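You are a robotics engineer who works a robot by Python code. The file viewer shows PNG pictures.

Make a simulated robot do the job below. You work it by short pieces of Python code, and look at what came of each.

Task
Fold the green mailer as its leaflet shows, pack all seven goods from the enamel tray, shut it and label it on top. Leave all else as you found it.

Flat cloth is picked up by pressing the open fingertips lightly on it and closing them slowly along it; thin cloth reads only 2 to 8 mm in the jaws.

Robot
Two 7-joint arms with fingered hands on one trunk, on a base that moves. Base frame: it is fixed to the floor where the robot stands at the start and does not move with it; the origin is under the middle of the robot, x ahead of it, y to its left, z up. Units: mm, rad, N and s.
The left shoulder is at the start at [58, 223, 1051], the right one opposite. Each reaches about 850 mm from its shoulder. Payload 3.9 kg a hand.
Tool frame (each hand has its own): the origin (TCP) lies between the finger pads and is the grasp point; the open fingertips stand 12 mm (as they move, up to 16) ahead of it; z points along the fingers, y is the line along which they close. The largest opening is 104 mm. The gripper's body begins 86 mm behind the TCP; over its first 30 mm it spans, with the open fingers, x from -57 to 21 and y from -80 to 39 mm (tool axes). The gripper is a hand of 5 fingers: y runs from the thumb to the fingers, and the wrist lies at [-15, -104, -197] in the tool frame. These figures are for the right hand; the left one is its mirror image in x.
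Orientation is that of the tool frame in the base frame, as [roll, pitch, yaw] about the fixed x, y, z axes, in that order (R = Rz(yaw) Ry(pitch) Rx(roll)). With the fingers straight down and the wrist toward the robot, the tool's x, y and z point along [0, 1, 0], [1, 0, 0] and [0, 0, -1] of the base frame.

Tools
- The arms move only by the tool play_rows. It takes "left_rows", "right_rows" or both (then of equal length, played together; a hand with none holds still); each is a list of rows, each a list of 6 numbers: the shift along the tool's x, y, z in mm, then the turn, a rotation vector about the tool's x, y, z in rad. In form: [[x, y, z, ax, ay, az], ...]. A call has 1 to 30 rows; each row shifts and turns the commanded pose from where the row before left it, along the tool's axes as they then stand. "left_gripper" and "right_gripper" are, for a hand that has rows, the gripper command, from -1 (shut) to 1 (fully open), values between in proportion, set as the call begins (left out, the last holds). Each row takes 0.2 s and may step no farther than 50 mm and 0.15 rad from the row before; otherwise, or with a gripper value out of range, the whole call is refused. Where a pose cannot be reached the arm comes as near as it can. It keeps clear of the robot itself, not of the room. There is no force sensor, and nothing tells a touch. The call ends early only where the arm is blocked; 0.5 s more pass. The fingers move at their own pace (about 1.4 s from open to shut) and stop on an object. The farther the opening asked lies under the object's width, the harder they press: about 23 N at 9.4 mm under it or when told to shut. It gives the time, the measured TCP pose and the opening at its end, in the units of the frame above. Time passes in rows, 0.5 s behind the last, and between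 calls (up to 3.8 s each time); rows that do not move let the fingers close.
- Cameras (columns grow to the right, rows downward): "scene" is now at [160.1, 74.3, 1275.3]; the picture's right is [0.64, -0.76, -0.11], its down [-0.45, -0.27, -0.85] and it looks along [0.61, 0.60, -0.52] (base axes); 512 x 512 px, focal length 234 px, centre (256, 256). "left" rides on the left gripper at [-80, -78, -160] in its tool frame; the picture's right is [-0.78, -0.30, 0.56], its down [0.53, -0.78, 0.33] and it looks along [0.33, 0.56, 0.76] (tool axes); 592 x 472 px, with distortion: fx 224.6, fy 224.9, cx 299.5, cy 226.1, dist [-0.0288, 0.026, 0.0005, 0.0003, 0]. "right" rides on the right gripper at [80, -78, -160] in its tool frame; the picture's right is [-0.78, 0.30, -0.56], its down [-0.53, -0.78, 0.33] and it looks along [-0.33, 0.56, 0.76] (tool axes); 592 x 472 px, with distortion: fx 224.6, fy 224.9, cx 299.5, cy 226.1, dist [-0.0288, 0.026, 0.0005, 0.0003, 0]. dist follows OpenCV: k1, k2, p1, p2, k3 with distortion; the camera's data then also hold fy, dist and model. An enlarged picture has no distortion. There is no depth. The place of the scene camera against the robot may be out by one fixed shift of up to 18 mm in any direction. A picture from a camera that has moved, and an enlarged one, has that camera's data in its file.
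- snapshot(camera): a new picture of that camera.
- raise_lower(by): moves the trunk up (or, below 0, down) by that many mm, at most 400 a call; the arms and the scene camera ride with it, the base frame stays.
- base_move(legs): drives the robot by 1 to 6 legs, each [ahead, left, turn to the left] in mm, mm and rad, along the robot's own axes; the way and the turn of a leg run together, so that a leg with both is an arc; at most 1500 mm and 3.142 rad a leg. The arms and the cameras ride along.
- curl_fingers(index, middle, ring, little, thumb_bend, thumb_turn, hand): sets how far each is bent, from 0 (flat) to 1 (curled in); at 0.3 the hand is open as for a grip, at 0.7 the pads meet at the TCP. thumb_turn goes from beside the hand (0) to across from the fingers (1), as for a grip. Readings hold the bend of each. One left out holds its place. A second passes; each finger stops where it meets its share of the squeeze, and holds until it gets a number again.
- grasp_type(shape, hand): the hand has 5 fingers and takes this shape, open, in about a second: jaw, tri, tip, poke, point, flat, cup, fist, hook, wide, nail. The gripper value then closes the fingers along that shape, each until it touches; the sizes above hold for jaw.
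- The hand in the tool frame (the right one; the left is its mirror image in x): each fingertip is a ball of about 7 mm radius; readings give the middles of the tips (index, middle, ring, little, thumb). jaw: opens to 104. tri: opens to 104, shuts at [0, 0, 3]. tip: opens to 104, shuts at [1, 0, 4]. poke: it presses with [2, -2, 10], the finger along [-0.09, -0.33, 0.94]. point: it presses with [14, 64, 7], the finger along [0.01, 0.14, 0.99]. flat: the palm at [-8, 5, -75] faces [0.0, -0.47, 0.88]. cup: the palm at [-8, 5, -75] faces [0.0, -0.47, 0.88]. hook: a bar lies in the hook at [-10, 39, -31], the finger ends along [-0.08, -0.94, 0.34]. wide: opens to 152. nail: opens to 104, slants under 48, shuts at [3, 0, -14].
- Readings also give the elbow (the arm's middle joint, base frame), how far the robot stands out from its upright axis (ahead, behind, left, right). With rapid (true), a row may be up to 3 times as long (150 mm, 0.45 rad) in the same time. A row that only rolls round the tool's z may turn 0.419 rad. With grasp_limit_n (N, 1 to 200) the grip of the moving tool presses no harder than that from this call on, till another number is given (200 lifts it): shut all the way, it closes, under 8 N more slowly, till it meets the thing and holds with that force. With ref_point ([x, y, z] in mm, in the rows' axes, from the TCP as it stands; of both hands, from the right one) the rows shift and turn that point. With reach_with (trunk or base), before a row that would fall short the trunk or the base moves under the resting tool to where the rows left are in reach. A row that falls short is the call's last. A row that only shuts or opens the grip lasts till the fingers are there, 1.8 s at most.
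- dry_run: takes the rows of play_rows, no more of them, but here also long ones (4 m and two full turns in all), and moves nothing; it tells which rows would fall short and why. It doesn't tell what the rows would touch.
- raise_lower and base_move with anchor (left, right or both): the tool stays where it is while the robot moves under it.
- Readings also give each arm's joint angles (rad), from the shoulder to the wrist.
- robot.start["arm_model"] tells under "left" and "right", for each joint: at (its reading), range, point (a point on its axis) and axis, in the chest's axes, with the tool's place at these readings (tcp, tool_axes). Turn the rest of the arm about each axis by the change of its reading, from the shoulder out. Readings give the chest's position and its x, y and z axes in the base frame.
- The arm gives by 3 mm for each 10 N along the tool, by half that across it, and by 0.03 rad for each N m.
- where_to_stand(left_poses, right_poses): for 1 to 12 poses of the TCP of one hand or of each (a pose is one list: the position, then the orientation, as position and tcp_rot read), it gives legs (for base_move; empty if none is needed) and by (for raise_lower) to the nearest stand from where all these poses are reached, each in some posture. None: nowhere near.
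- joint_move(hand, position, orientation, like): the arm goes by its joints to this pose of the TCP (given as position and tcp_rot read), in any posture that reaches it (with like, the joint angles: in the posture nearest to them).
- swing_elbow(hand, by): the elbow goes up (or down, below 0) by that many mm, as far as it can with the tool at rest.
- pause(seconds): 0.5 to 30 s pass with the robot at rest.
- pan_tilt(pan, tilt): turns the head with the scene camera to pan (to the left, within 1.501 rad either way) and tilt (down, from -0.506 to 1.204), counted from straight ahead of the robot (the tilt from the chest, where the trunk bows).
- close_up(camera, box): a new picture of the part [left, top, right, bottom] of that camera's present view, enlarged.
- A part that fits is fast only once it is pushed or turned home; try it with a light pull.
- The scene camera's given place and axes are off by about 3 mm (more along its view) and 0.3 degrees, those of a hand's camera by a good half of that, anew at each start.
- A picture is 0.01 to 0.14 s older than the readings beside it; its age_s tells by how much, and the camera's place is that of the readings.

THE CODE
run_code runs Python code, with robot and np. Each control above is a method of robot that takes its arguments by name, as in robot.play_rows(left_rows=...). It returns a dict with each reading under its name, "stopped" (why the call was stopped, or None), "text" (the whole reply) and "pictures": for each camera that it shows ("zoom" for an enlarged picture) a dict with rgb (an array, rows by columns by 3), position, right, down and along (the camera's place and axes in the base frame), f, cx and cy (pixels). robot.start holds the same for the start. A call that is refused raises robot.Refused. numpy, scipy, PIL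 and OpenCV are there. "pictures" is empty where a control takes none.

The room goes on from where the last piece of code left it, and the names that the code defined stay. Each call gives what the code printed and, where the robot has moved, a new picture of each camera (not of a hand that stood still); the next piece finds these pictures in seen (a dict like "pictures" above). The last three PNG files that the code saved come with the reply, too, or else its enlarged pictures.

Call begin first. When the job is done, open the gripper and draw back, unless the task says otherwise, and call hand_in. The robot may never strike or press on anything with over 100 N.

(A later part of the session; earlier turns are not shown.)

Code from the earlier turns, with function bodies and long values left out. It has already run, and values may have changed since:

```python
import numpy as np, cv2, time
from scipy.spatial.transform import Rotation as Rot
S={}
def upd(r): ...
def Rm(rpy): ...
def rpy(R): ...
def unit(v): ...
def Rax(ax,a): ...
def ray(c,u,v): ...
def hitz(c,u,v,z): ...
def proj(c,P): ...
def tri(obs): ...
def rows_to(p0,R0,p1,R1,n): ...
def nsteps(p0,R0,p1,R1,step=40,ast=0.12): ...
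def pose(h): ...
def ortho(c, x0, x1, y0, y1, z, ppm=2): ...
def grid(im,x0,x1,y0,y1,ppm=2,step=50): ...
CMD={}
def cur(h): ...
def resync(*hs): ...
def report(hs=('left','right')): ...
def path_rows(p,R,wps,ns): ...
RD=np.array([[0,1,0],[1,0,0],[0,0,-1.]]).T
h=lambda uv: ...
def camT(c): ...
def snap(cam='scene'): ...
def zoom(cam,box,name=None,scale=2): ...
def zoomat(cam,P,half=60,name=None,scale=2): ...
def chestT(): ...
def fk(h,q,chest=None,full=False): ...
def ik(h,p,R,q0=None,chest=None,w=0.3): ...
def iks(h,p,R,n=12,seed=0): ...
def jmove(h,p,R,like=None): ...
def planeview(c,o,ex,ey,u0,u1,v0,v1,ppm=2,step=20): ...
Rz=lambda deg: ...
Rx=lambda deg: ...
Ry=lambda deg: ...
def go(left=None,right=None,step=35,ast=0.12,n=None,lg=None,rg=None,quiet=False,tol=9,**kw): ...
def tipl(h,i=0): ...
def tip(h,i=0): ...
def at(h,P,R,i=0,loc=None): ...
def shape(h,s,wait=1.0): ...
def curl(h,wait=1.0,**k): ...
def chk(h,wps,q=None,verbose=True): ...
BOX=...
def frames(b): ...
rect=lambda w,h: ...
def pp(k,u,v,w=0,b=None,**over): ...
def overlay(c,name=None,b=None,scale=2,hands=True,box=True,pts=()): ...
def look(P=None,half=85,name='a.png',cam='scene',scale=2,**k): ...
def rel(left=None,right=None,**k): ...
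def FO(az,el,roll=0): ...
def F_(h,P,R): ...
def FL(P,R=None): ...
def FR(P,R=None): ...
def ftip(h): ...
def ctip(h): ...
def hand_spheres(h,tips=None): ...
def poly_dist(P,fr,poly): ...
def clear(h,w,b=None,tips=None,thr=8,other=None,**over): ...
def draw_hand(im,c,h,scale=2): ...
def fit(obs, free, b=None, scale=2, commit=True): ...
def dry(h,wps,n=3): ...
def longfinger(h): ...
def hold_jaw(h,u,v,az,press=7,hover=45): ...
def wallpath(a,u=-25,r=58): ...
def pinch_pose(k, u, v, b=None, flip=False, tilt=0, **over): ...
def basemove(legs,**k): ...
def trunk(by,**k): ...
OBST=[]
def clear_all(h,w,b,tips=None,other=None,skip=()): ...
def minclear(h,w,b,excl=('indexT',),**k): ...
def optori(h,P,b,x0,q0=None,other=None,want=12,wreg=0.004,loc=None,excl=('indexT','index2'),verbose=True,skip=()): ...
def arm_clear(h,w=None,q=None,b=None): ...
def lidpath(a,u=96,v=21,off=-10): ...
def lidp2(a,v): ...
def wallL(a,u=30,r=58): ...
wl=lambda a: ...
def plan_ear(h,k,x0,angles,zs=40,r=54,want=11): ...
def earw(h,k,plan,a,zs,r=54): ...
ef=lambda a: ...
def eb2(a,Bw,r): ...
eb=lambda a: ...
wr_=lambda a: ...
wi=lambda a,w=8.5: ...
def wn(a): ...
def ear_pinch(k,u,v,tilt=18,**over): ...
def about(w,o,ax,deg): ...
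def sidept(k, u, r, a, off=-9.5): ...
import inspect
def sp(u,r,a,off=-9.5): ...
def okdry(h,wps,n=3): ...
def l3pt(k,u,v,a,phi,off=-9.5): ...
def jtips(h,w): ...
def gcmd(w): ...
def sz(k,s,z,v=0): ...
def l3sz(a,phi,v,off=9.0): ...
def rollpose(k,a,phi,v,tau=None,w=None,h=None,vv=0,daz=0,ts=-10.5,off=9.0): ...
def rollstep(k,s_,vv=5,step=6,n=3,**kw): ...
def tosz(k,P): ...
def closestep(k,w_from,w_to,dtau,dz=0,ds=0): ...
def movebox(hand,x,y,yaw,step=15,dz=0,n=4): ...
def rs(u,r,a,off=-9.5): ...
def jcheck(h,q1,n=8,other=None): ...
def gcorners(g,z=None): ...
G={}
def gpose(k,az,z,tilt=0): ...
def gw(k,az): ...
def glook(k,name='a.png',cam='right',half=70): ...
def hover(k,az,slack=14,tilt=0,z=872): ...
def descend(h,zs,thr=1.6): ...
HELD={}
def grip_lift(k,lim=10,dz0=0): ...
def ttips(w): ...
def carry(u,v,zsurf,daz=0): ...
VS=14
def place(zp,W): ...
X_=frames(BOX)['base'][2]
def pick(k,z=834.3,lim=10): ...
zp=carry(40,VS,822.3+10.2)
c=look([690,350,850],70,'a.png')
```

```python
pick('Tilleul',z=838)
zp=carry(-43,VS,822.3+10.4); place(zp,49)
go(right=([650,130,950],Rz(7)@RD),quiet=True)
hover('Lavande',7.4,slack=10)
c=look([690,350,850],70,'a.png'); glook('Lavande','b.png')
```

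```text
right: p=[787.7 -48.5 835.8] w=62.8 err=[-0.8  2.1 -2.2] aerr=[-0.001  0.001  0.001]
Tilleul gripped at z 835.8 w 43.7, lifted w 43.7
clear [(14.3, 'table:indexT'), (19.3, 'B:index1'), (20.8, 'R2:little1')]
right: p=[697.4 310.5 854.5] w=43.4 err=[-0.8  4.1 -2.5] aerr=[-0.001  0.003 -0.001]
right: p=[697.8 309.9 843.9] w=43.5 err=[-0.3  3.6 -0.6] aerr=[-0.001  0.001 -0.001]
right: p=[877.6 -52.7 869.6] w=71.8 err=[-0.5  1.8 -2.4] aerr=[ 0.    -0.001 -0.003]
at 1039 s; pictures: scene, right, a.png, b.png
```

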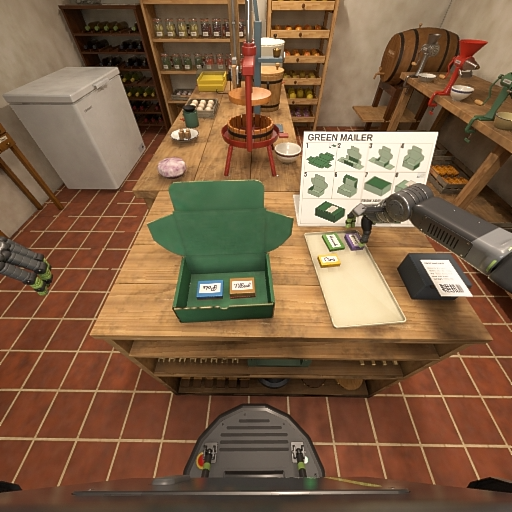

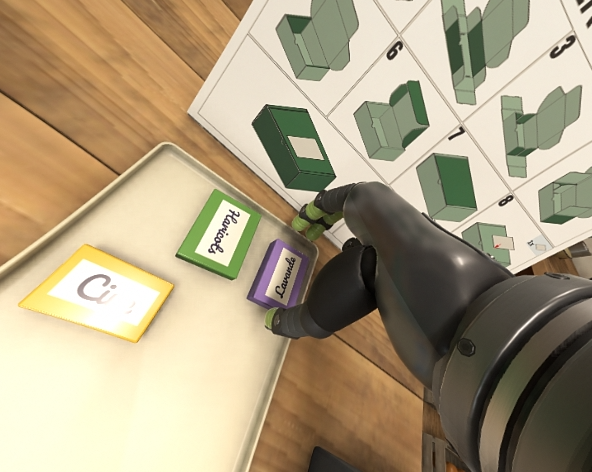

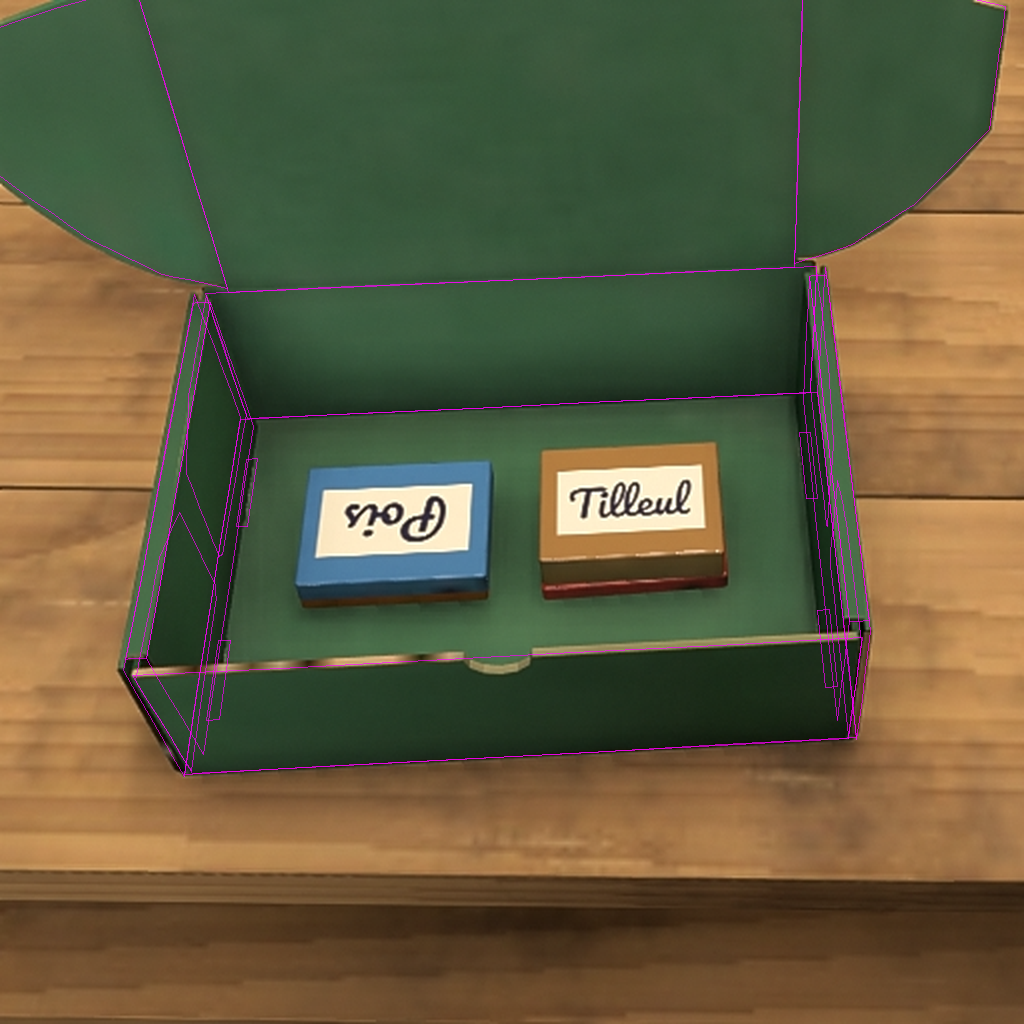

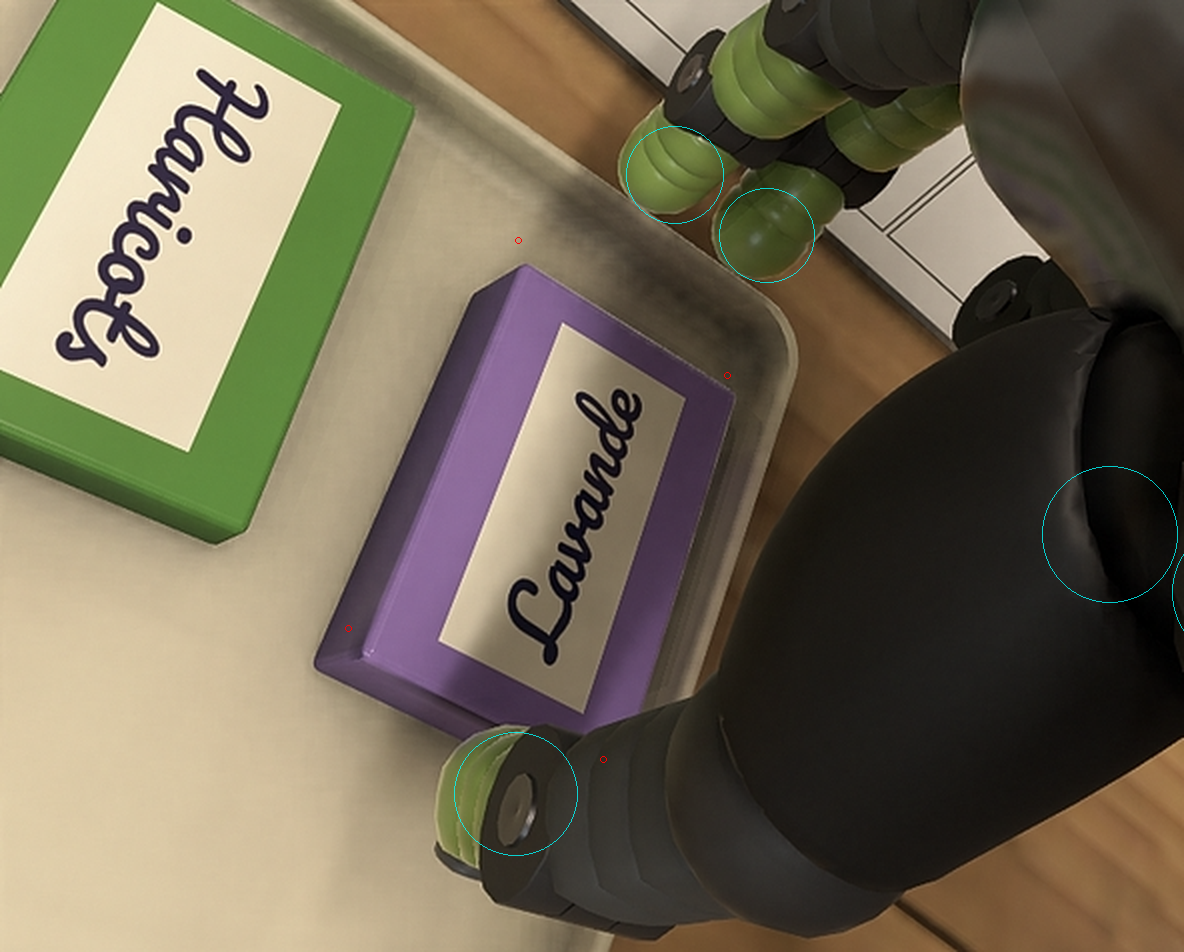

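```python
def refine(k,c,pts):
    g=G[k]; C=gcorners(g); d=np.mean([hitz(c,(u+.5)/2-.5,(v+.5)/2-.5,g['top'])-C[i] for i,(u,v) in pts.items()],0); print('shift',d.round(1)); g['x']+=d[0]; g['y']+=d[1]; return d
c=glook('Lavande',None)
d=refine('Lavande',c,{0:(525,264),1:(736,393),3:(367,655)})
rel(right=[d[0],d[1]-1,0],n=2)
pick('Lavande',z=839)
c=zoomat('right',pose('right')[0],70); overlay(c,'c.png',box=False,hands=False)
p,R=cur('right'); go(right=([p[0]-40,p[1],910],R),quiet=True)
zp=carry(-43,VS,822.3+10.4+18.7); place(zp,62)
go(right=([650,130,950],Rz(50)@RD),quiet=True)
c=look([690,350,850],70,'a.png')
for t in (0,10,15,20):
    for s in (1,-1): chk('right',gpose('Haricots',102,835,s*t))
```

```text
shift [-1.8 -3.1  0. ]
right: p=[875.7 -56.3 869.7] w=71.8 err=[-0.6  2.3 -2.3] aerr=[ 0.    -0.001 -0.003]
right: p=[874.5 -55.8 836.9] w=71.8 err=[-1.8  2.8 -2.1] aerr=[-0.     0.001 -0.003]
Lavande gripped at z 836.7 w 55.7, lifted w 55.7
clear [(17.0, 'B:middleT'), (20.1, 'lid:index2'), (25.0, 'F:thumb1')]
right: p=[696.3 308.9 873.5] w=55.7 err=[-1.8  2.5 -3.1] aerr=[-0.004  0.002  0.003]
right: p=[697.6 309.8 862.3] w=55.4 err=[-0.5  3.4 -1.8] aerr=[-0.004  0.     0.003]
right [882.  12. 835.] err 37.7 [ 1.33  0.26 -1.74  0.13  2.37 -1.41 -2.03] margin 0.09 elbow [ 578.  -15. 1124.]
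right [882.  12. 835.] err 37.7 [ 1.33  0.26 -1.74  0.13  2.37 -1.41 -2.03] margin 0.09 elbow [ 578.  -15. 1124.]
right [882.  12. 835.] err 58.9 [ 1.34  0.25 -1.65  0.13  2.22 -1.47 -1.92] margin 0.09 elbow [ 580.  -10. 1126.]
right [882.  12. 835.] err 17.7 [ 1.31  0.28 -1.66  0.13  2.37 -1.37 -2.15] margin 0.09 elbow [ 575.  -21. 1119.]
right [882.  12. 835.] err 69.8 [ 1.33  0.24 -1.55  0.13  2.1  -1.5  -1.87] margin 0.09 elbow [ 581.   -7. 1127.]
right [882.  12. 835.] err 8.2 [ 1.29  0.29 -1.48  0.13  2.24 -1.36 -2.21] margin 0.09 elbow [ 574.  -25. 1116.]
right [882.  12. 835.] err 80.8 [ 1.33  0.23 -1.37  0.13  1.9  -1.54 -1.82] margin 0.09 elbow [ 581.   -5. 1128.]
right [882.  12. 835.] err 0.0 [ 1.21  0.34 -0.93  0.25  1.73 -1.35 -2.21] margin 0.22 elbow [ 564.  -44. 1104.]
at 1058 s; pictures: scene, right, c.png, a.png
```

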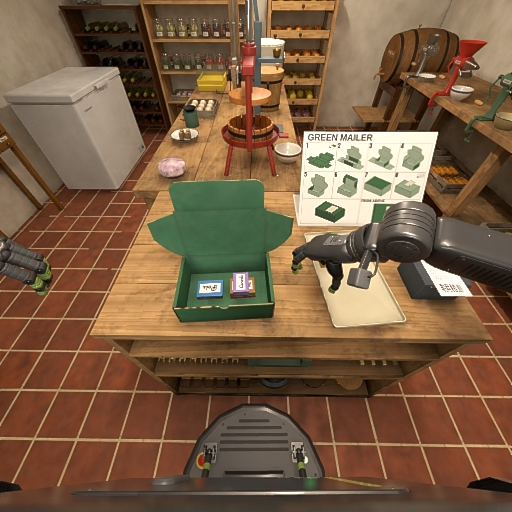

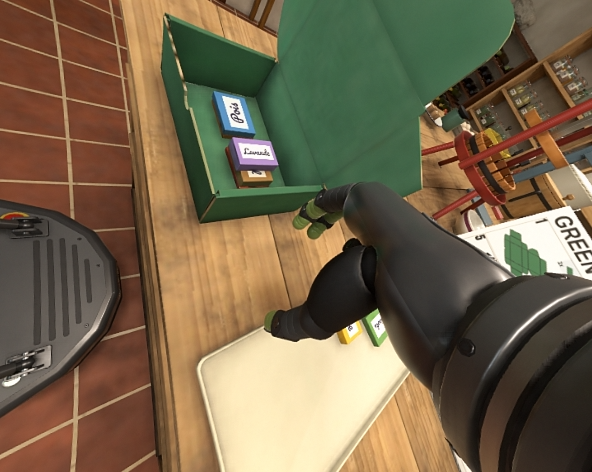

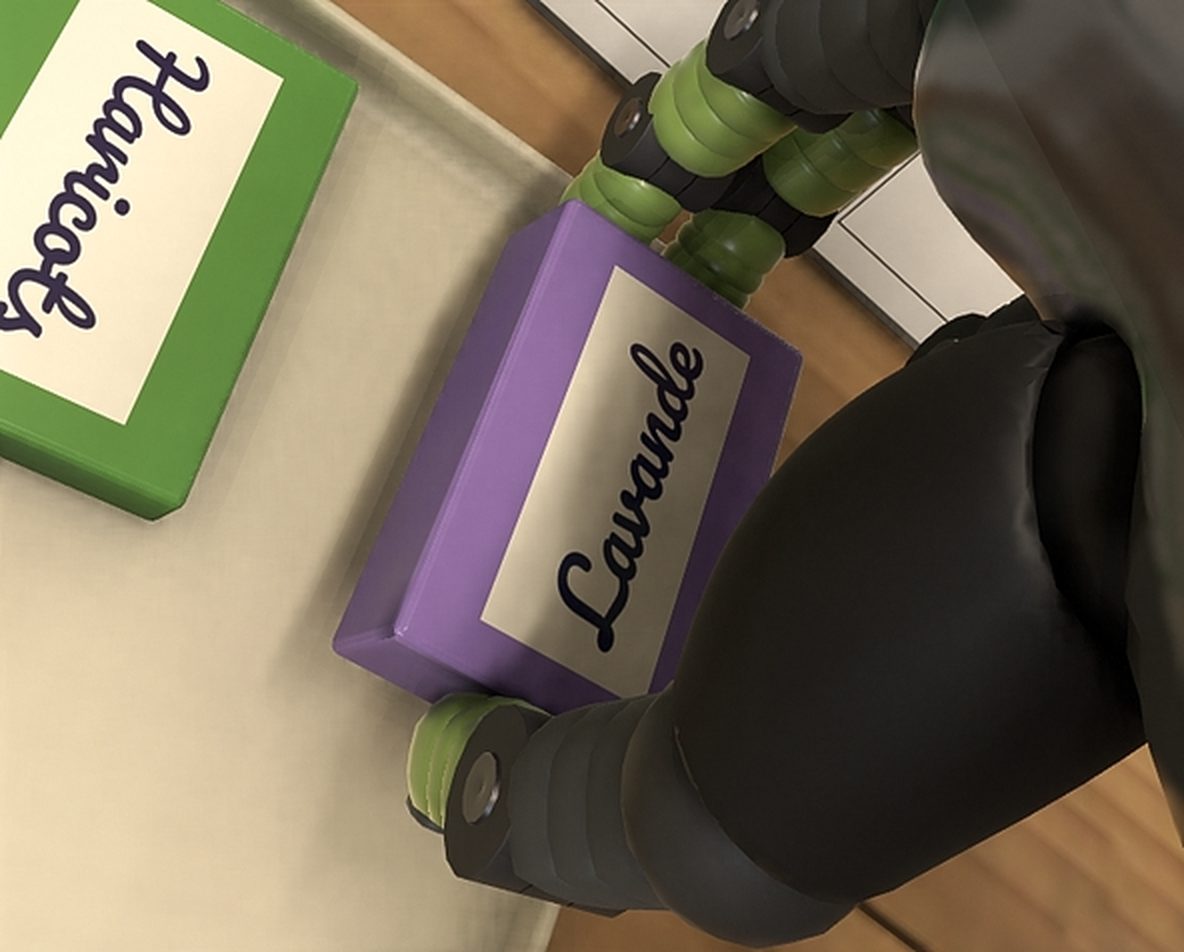

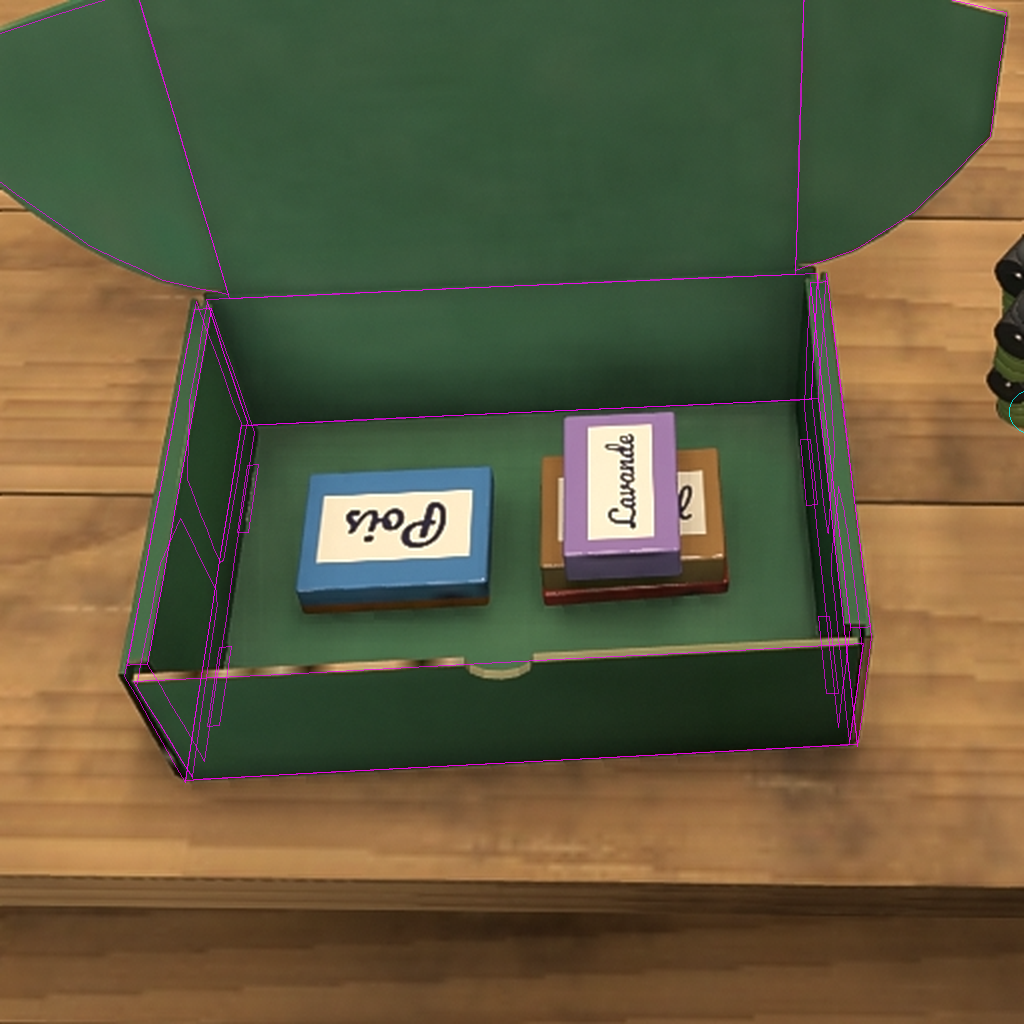

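```python
print(chestT()[0])
trunk(-90,anchor='both')
for t in (0,-8): chk('right',gpose('Haricots',102,835,t))
P=pp('base',40,VS); chk('right',([P[0],P[1],860],Rz(BOX['yaw'])@RD)); chk('right',([P[0],P[1],950],Rz(BOX['yaw'])@RD))
# leaflet position
cL=snap('scene'); print(hitz(cL,300,225,820).round(),hitz(cL,420,226,820).round())
```

```text
[ 227.843  275.475 1208.6  ]
None [ 249.36   273.265 1115.8  ] [-233.0, 159.0]
left: p=[ 561.3  691.2 1031.3] w=61.8
right: p=[649.9 133.  951.3] w=73.1
right [882.  12. 835.] err 11.6 [ 1.52  0.27 -1.26  0.13  1.89 -1.66 -1.93] margin 0.09 elbow [ 607.  -21. 1072.]
right [882.  12. 835.] err 0.0 [ 1.42  0.41 -1.    0.44  1.71 -1.59 -1.86] margin 0.40 elbow [ 590.  -66. 1048.]
right [695. 389. 860.] err 0.0 [ 1.38  0.01 -1.48  1.71  0.65 -1.7   1.53] margin 0.31 elbow [ 604.   67. 1024.]
right [695. 389. 950.] err 0.0 [ 1.6  -0.01 -1.41  1.72  0.88 -1.76  1.53] margin 0.24 elbow [ 616.   70. 1096.]
[827. 149. 820.] [ 824. -182.  820.]
at 1060 s; pictures: scene
```

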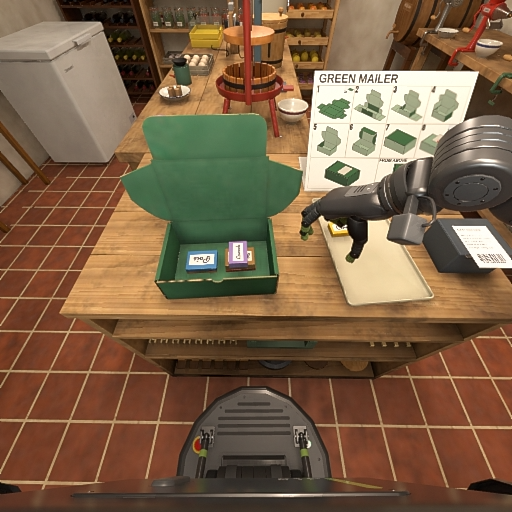

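```python
G['Haricots']['x']-=1.5; G['Haricots']['y']-=2
p,R=gpose('Haricots',102,872,-6); p=p+np.array([-8*np.cos(np.radians(12)),-8*np.sin(np.radians(12)),0])
wps=[([760,40,930],Rz(95)@RD@Ry(-6)),([p[0],p[1],905],R),(p,R)]
okdry('right',wps,5); go(right=wps,rg=gcmd(64),step=30,ast=0.13)
c=glook('Haricots','b.png'); c2=zoomat('scene',p+np.array([0,0,60]),70); overlay(c2,'a.png',box=False)
```

```text
right: p=[872.8   8.8 870. ] w=63.0 err=[ 0.   0.2 -2. ] aerr=[ 0.001  0.005 -0.001]
at 1064 s; pictures: scene, right, b.png, a.png
```

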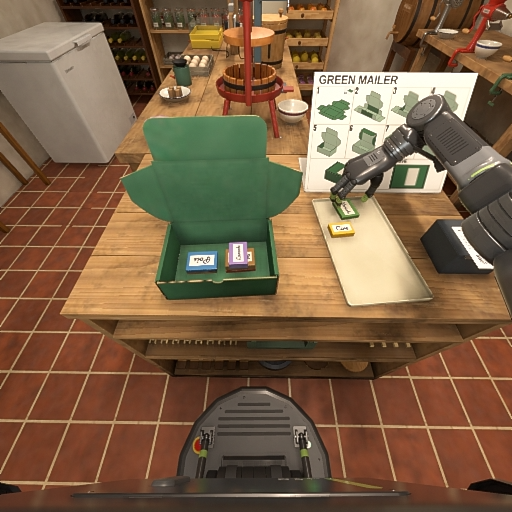

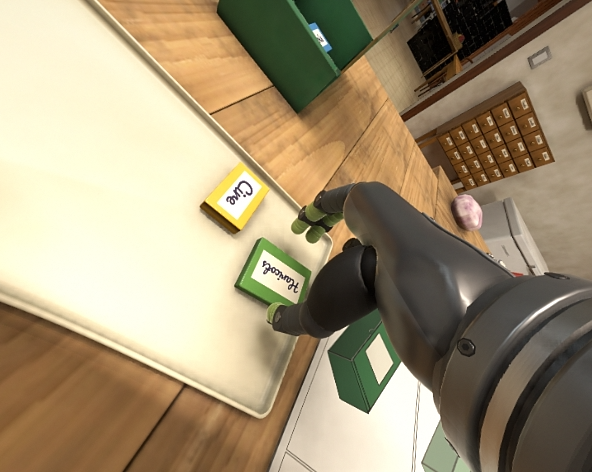

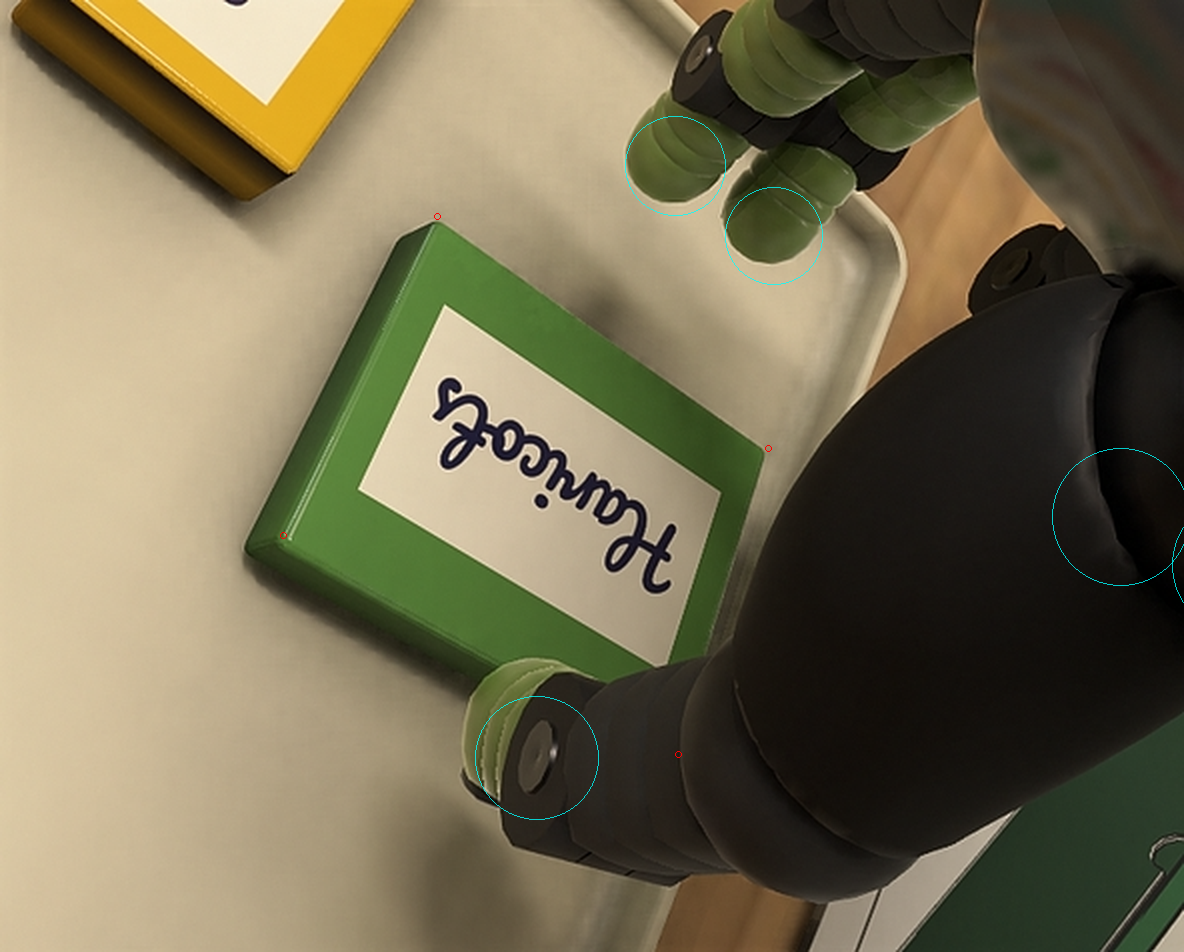

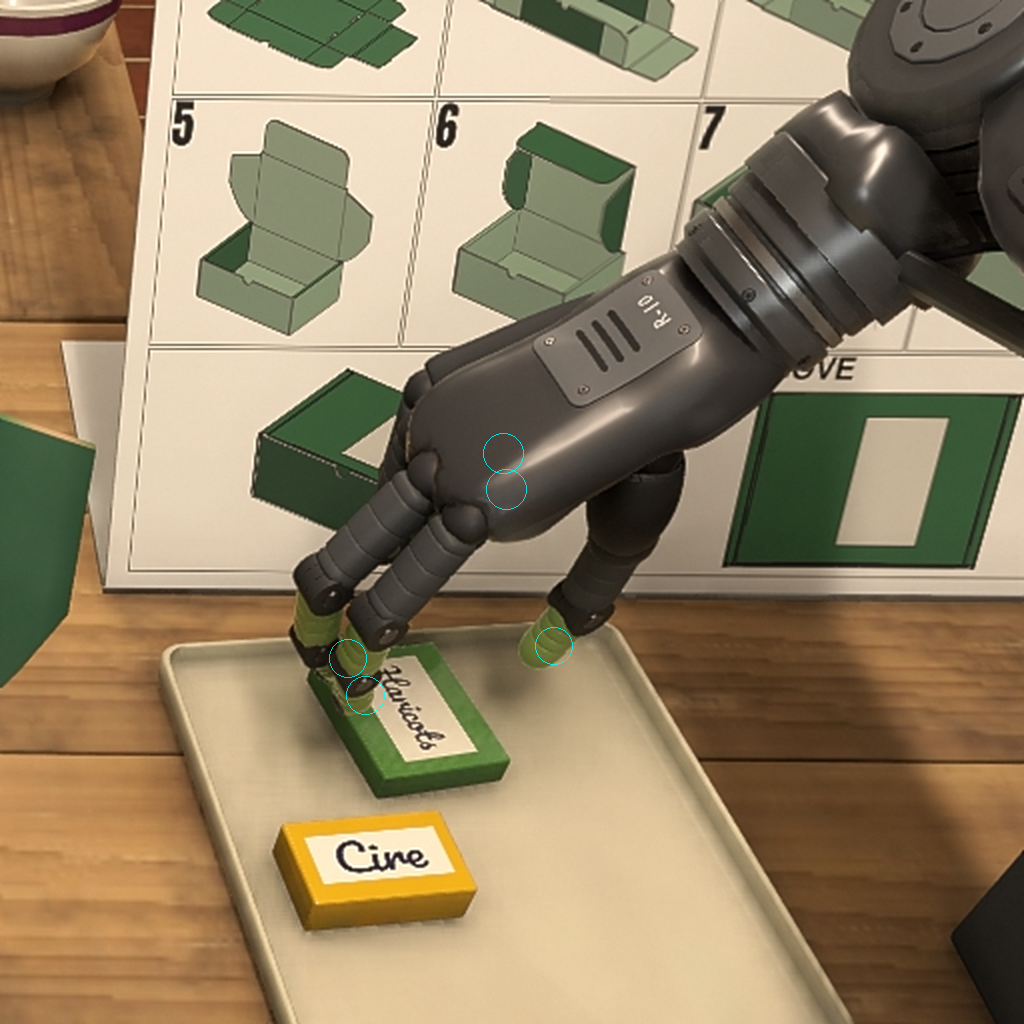

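```python
def carry(u,v,zsurf,daz=0,tilt=0):
    P=pp('base',u,v); R=Rz(BOX['yaw']+daz)@RD@Ry(tilt); P=P-2*R[:,1]; p,R0=cur('right')
    zp=HELD['z']-823.5+zsurf
    print('clear',minclear('right',(np.array([P[0],P[1],zp]),R),BOX,tips=ttips(S['right_gripper_width']+16),excl=(),skip=('base',),other=pose('left')))
    wps=[([p[0],p[1],940],R0),([645,110,950],Rot.from_rotvec(Rot.from_matrix(R@R0.T).as_rotvec()*0.6).as_matrix()@R0),([655,P[1]-30,950],R),([P[0],P[1],935],R),([P[0],P[1],zp+12],R)]
    okdry('right',wps,5); go(right=wps[:4],step=35,ast=0.13,quiet=True); go(right=wps[4],step=22)
    return zp
pick('Haricots',z=837.3)
p,R=cur('right'); go(right=([760,20,915],R),step=30,quiet=True)
w_=cur('right'); trunk(90,anchor='both'); CMD['right']=w_
zp=carry(48,VS,822.3+10.2+12.6,tilt=-6); place(zp,51)
go(right=([650,130,950],Rz(5)@RD),quiet=True)
hover('Cire',4.8)
c=look([690,350,850],70,'a.png'); cC=glook('Cire','b.png')
```

```text
right: p=[871.4   7.9 837.4] w=63.1 err=[-1.4 -0.7  0.1] aerr=[ 0.003  0.005 -0.001]
Haricots gripped at z 836.3 w 47.0, lifted w 46.7
None [ 228.703  272.776 1207.6  ] [-323.0, 69.0]
left: p=[ 561.3  690.4 1028.2] w=61.8
right: p=[759.5  20.6 911.3] w=46.4
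clear [(19.6, 'B:index1'), (20.2, 'lid:index1'), (25.9, 'F:thumb1')]
right: p=[692.6 399.2 869.6] w=46.3 err=[ 0.   2.  -0.3] aerr=[ 0.003  0.005 -0.   ]
right: p=[693.2 398.6 857.9] w=46.0 err=[0.6 1.4 0.5] aerr=[ 0.005  0.003 -0.004]
right: p=[794.5  46.4 868.9] w=53.1 err=[-0.   2.7 -3.1] aerr=[-0.     0.     0.001]
at 1088 s; pictures: scene, right, a.png, b.png
```

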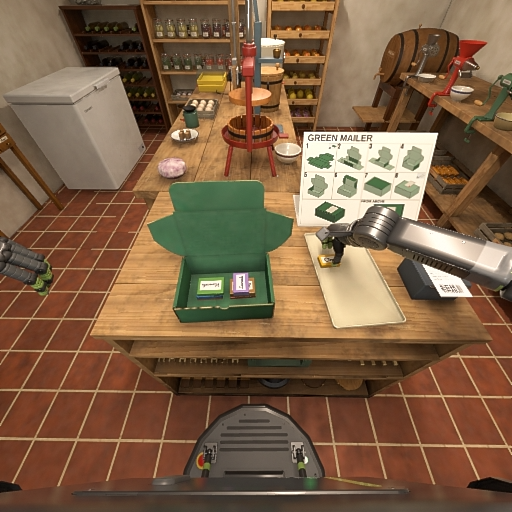

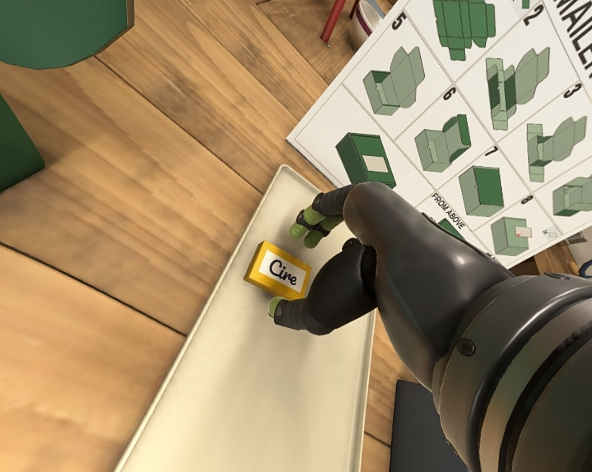

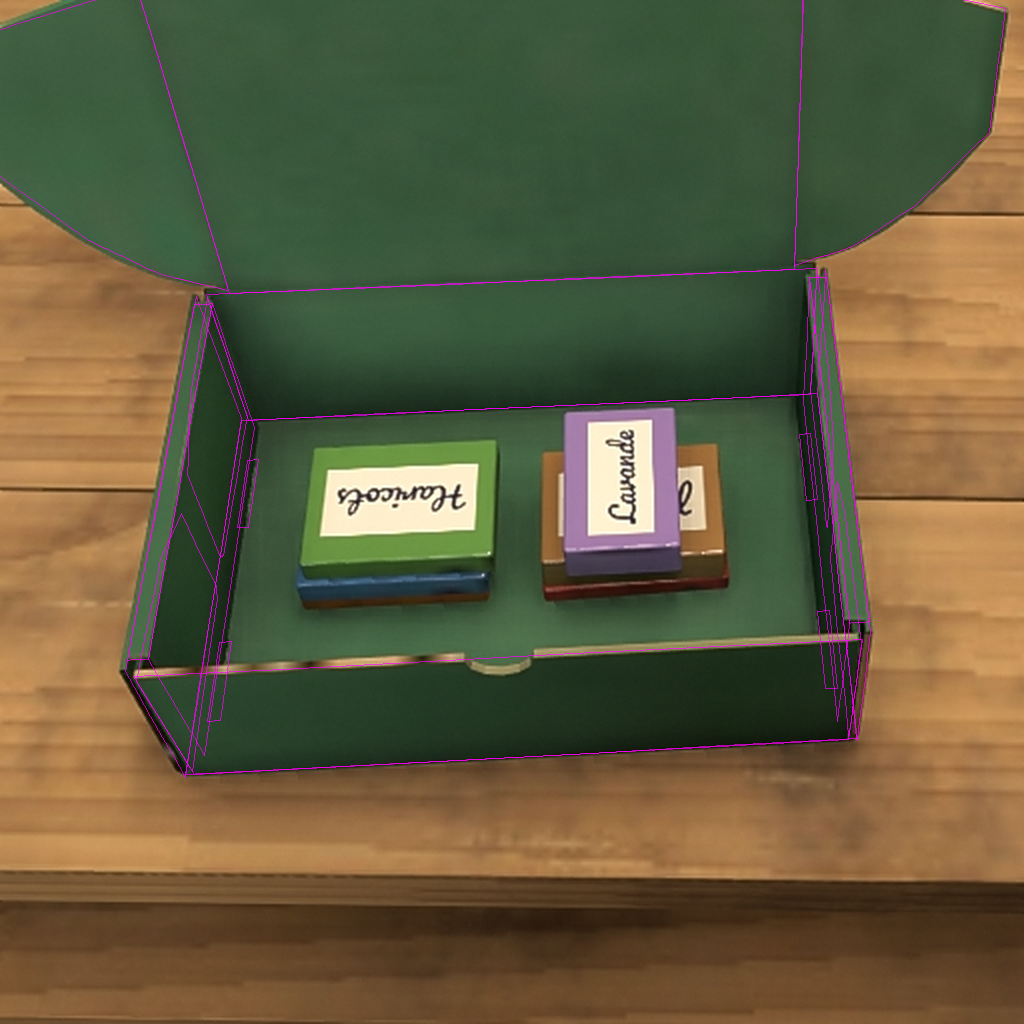

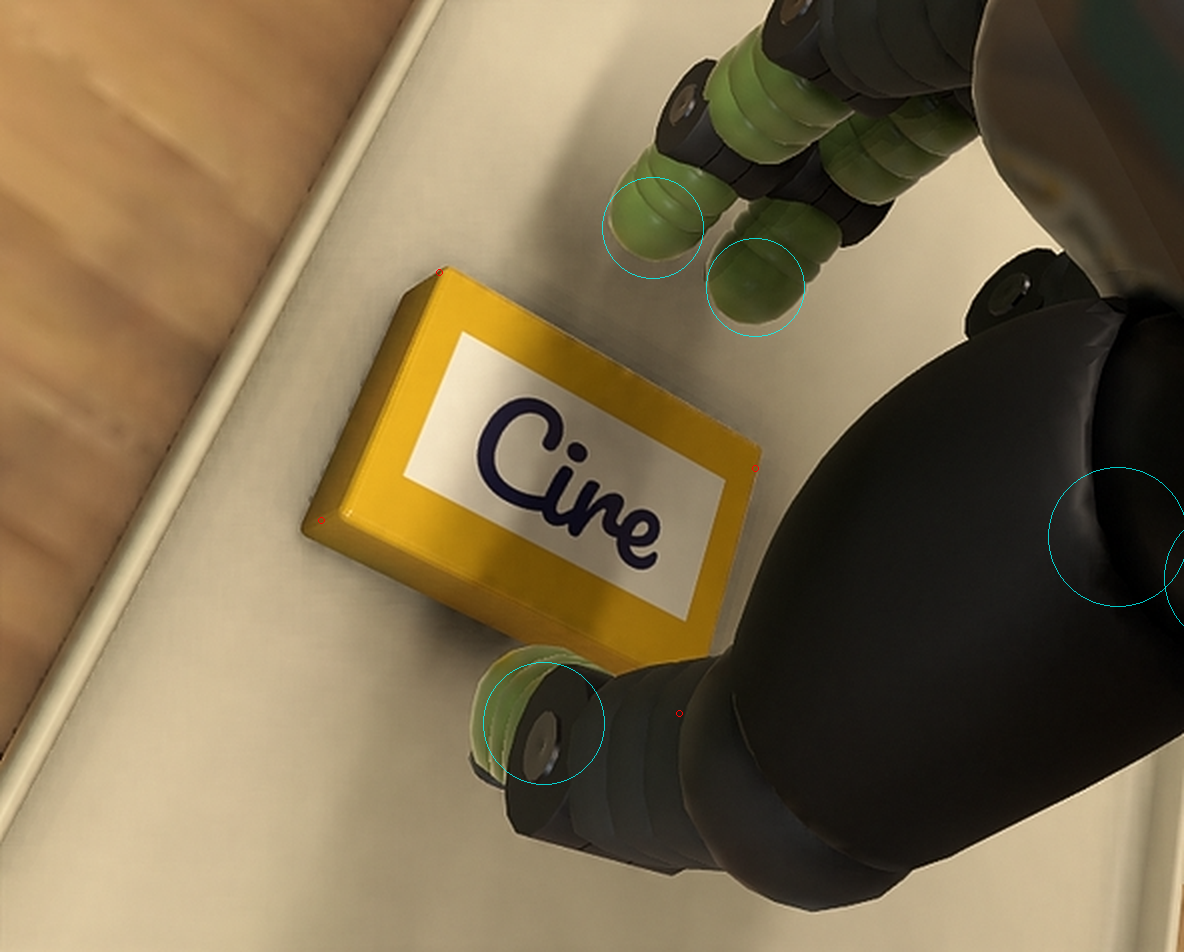

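```python
rel(right=[1.5,-2,0],n=1,quiet=True)
pick('Cire',z=839)
zp=carry(40,VS+1,822.3+10.2+12.6+12.6); place(zp,40)
go(right=([600,100,1000],Rz(60)@RD),quiet=True)
c=look([690,350,850],70,'a.png')
c2=zoomat('right',pp('base',0,0,30),120); overlay(c2,'b.png',box=False,hands=False)
c3=zoomat('left',pp('base',0,0,30),70); overlay(c3,'c.png',box=False,hands=False)
```

```text
right: p=[795.4  43.5 835.9] w=53.1 err=[-0.6  1.8 -3.1] aerr=[-0.     0.     0.001]
Cire gripped at z 836.1 w 34.1, lifted w 34.1
clear [(21.0, 'lid:index1'), (21.7, 'B:index1'), (31.0, 'F:thumb1')]
right: p=[695.3 389.9 881.8] w=34.8 err=[ 1.3  0.7 -0.5] aerr=[ 0.004  0.005 -0.003]
right: p=[696.1 389.9 870.1] w=34.5 err=[2.  0.6 0.3] aerr=[ 0.004  0.005 -0.003]
at 1108 s; pictures: scene, right, a.png, b.png, c.png
```

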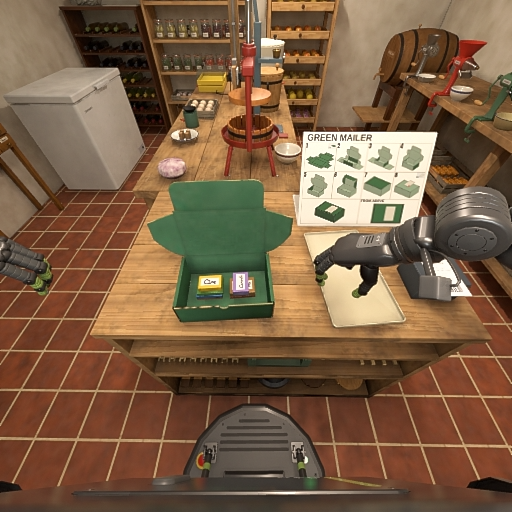

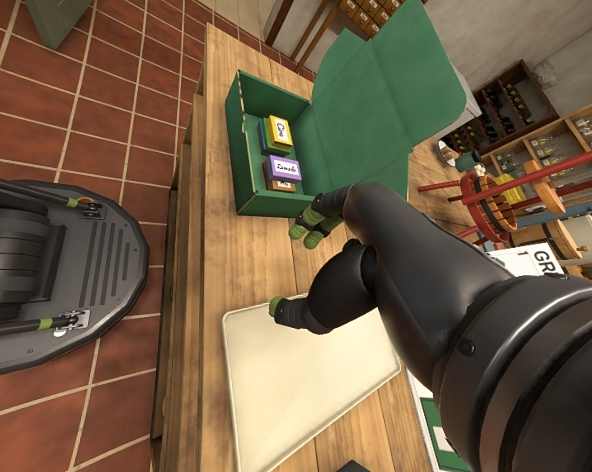

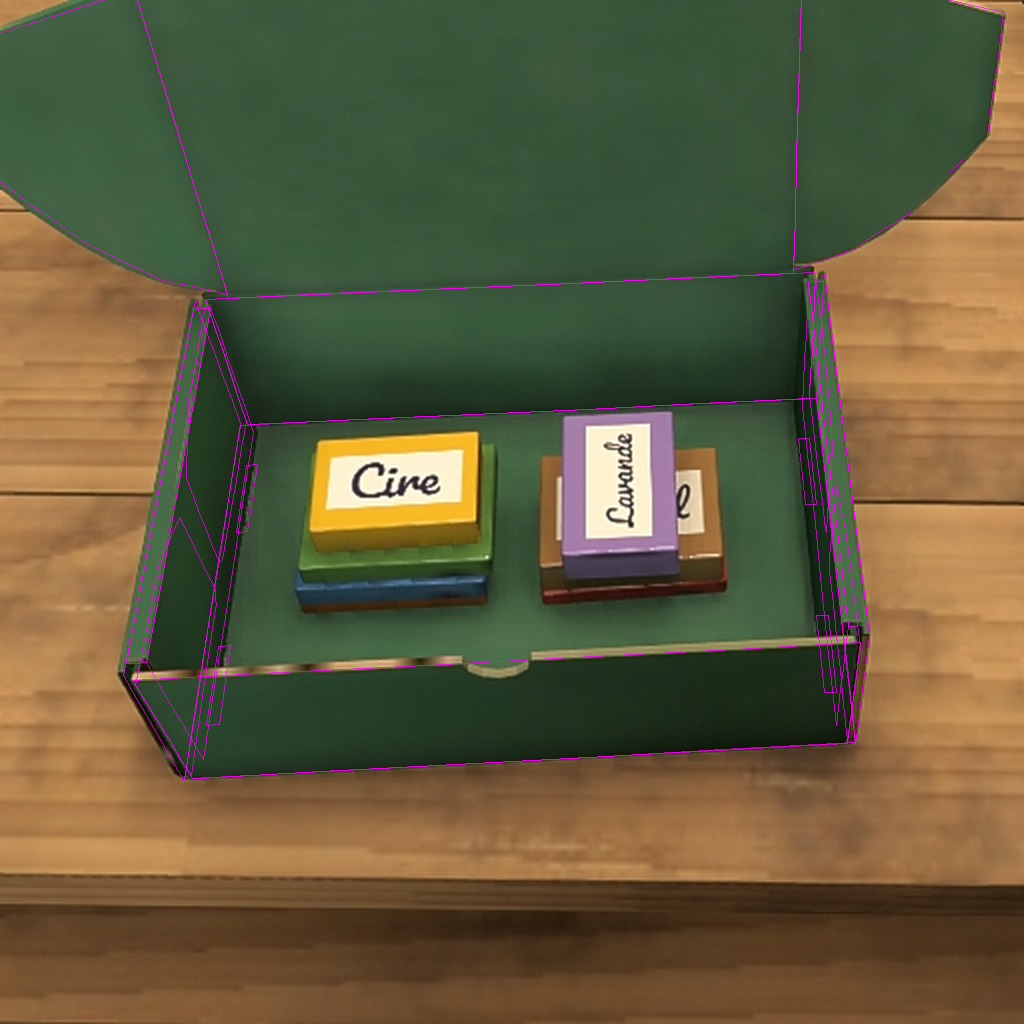

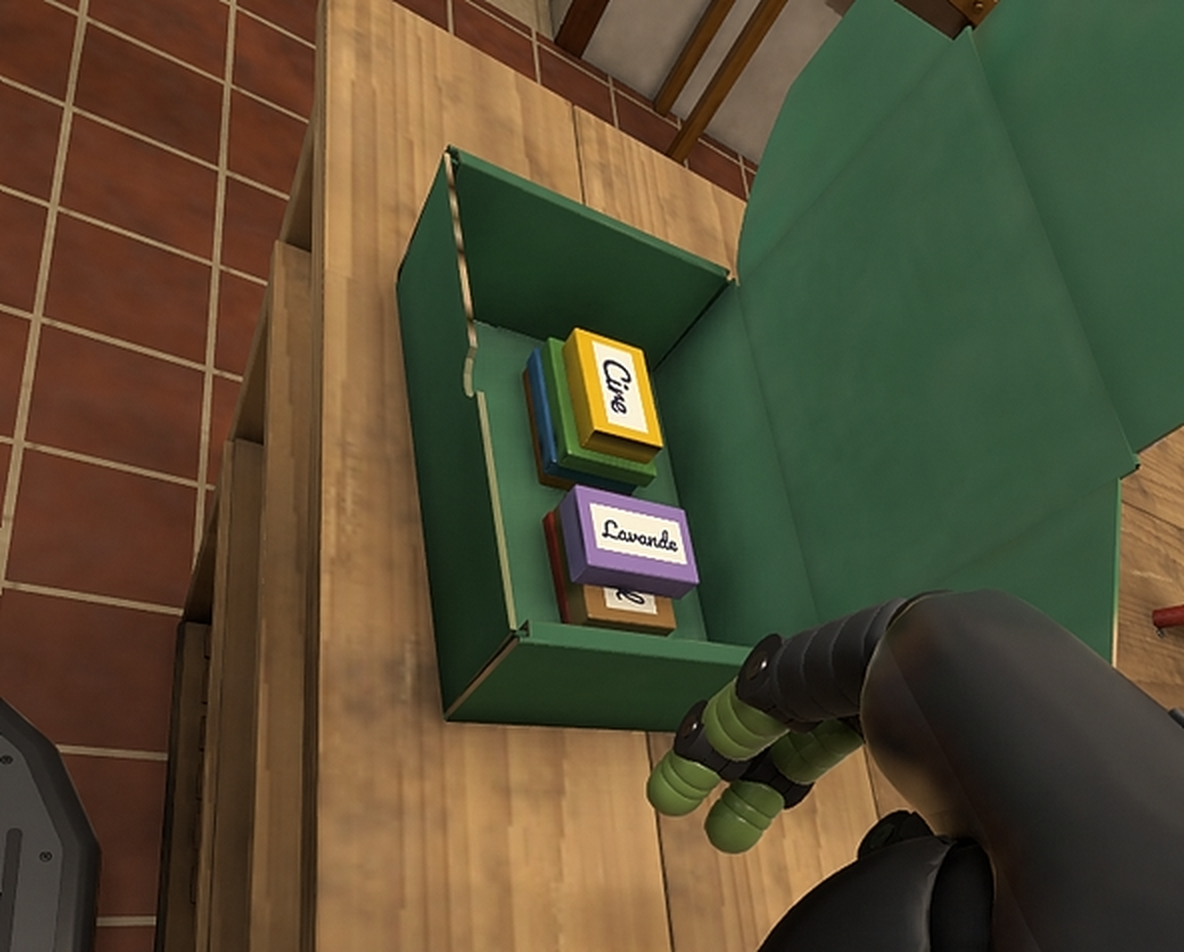

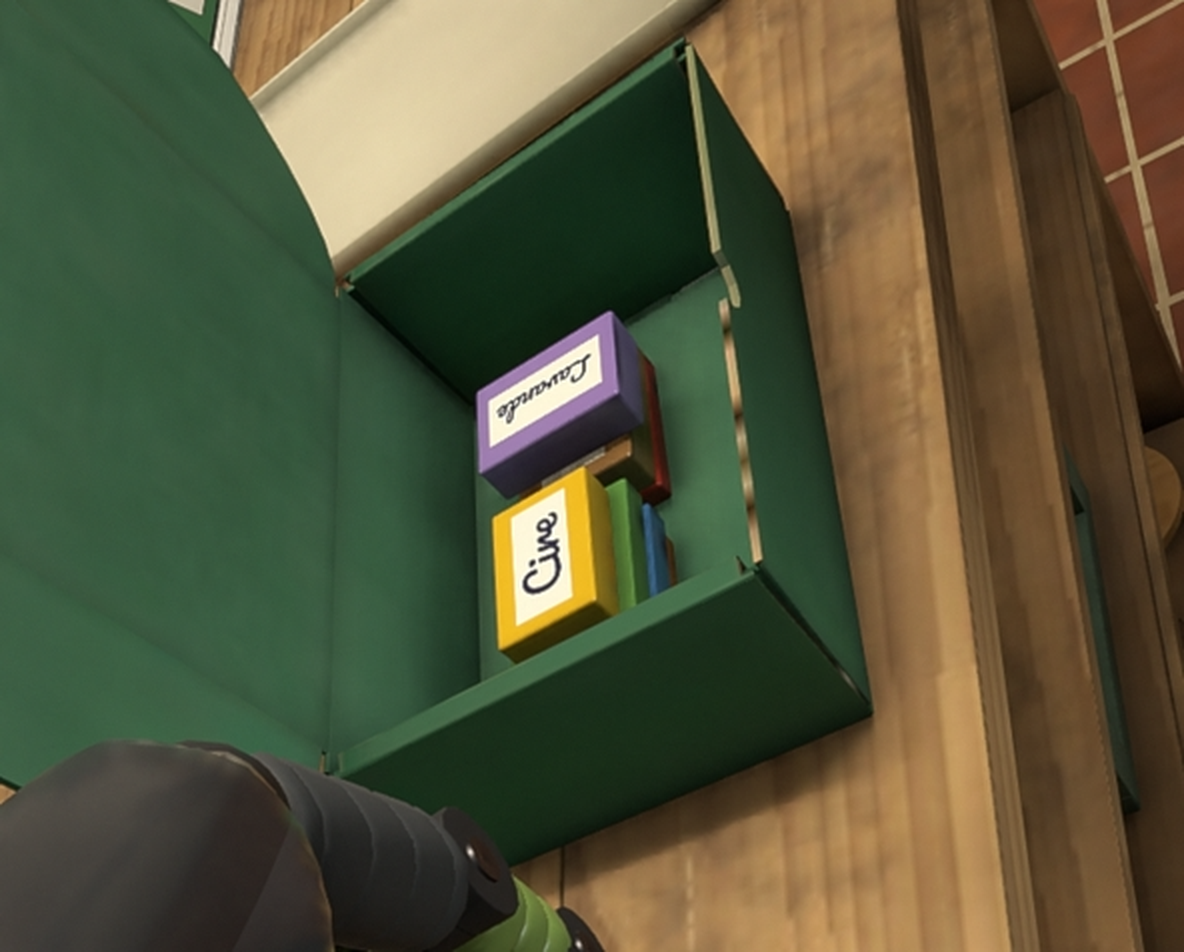

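```python
src=''
for f in [okdry,jcheck,jtips,gcmd,sz,tosz,movebox,descend,l3pt]:
    try: src+=inspect.getsource(f)+'\n'
    except Exception as e: print(e)
open('/workdir/lib7.py','w').write(src)
go(right=([560,60,1020],Rz(70)@RD),left=([560,560,1020],Rz(-70)@RD),rg=1,lg=1,grasp_limit_n=20,quiet=True)
basemove([[0,72,0]])
shape('right','jaw',0.5); go(right=cur('right'),left=cur('left'),rg=1,lg=1,n=4,quiet=True)
longfinger('right'); longfinger('left')
c=look([720,350,940],110,'a.png')
c2=zoomat('right',pp('lid',0,100),150); overlay(c2,'b.png')
c3=zoomat('left',pp('lid',0,100),150); overlay(c3,'c.png')
print(OBST)
```

```text
None [254.2 345.2   0. ] 0.004
left: p=[ 560.3  630.8 1023. ] w=97.7
right: p=[ 559.2  132.7 1020.9] w=96.9
right [[11.0, 73.0, -3.8], [-9.1, -6.2, -57.4], [-25.3, -10.0, -62.2], [-36.0, -9.9, -67.5], [17.8, 30.5, -27.1]]
left [[-11.8, 96.4, -24.9], [9.7, -7.4, -57.0], [24.9, -10.2, -62.1], [37.2, -10.2, -67.3], [-18.2, 31.0, -27.0]]
[]
at 1125 s; pictures: scene, right, left, a.png, b.png, c.png
```

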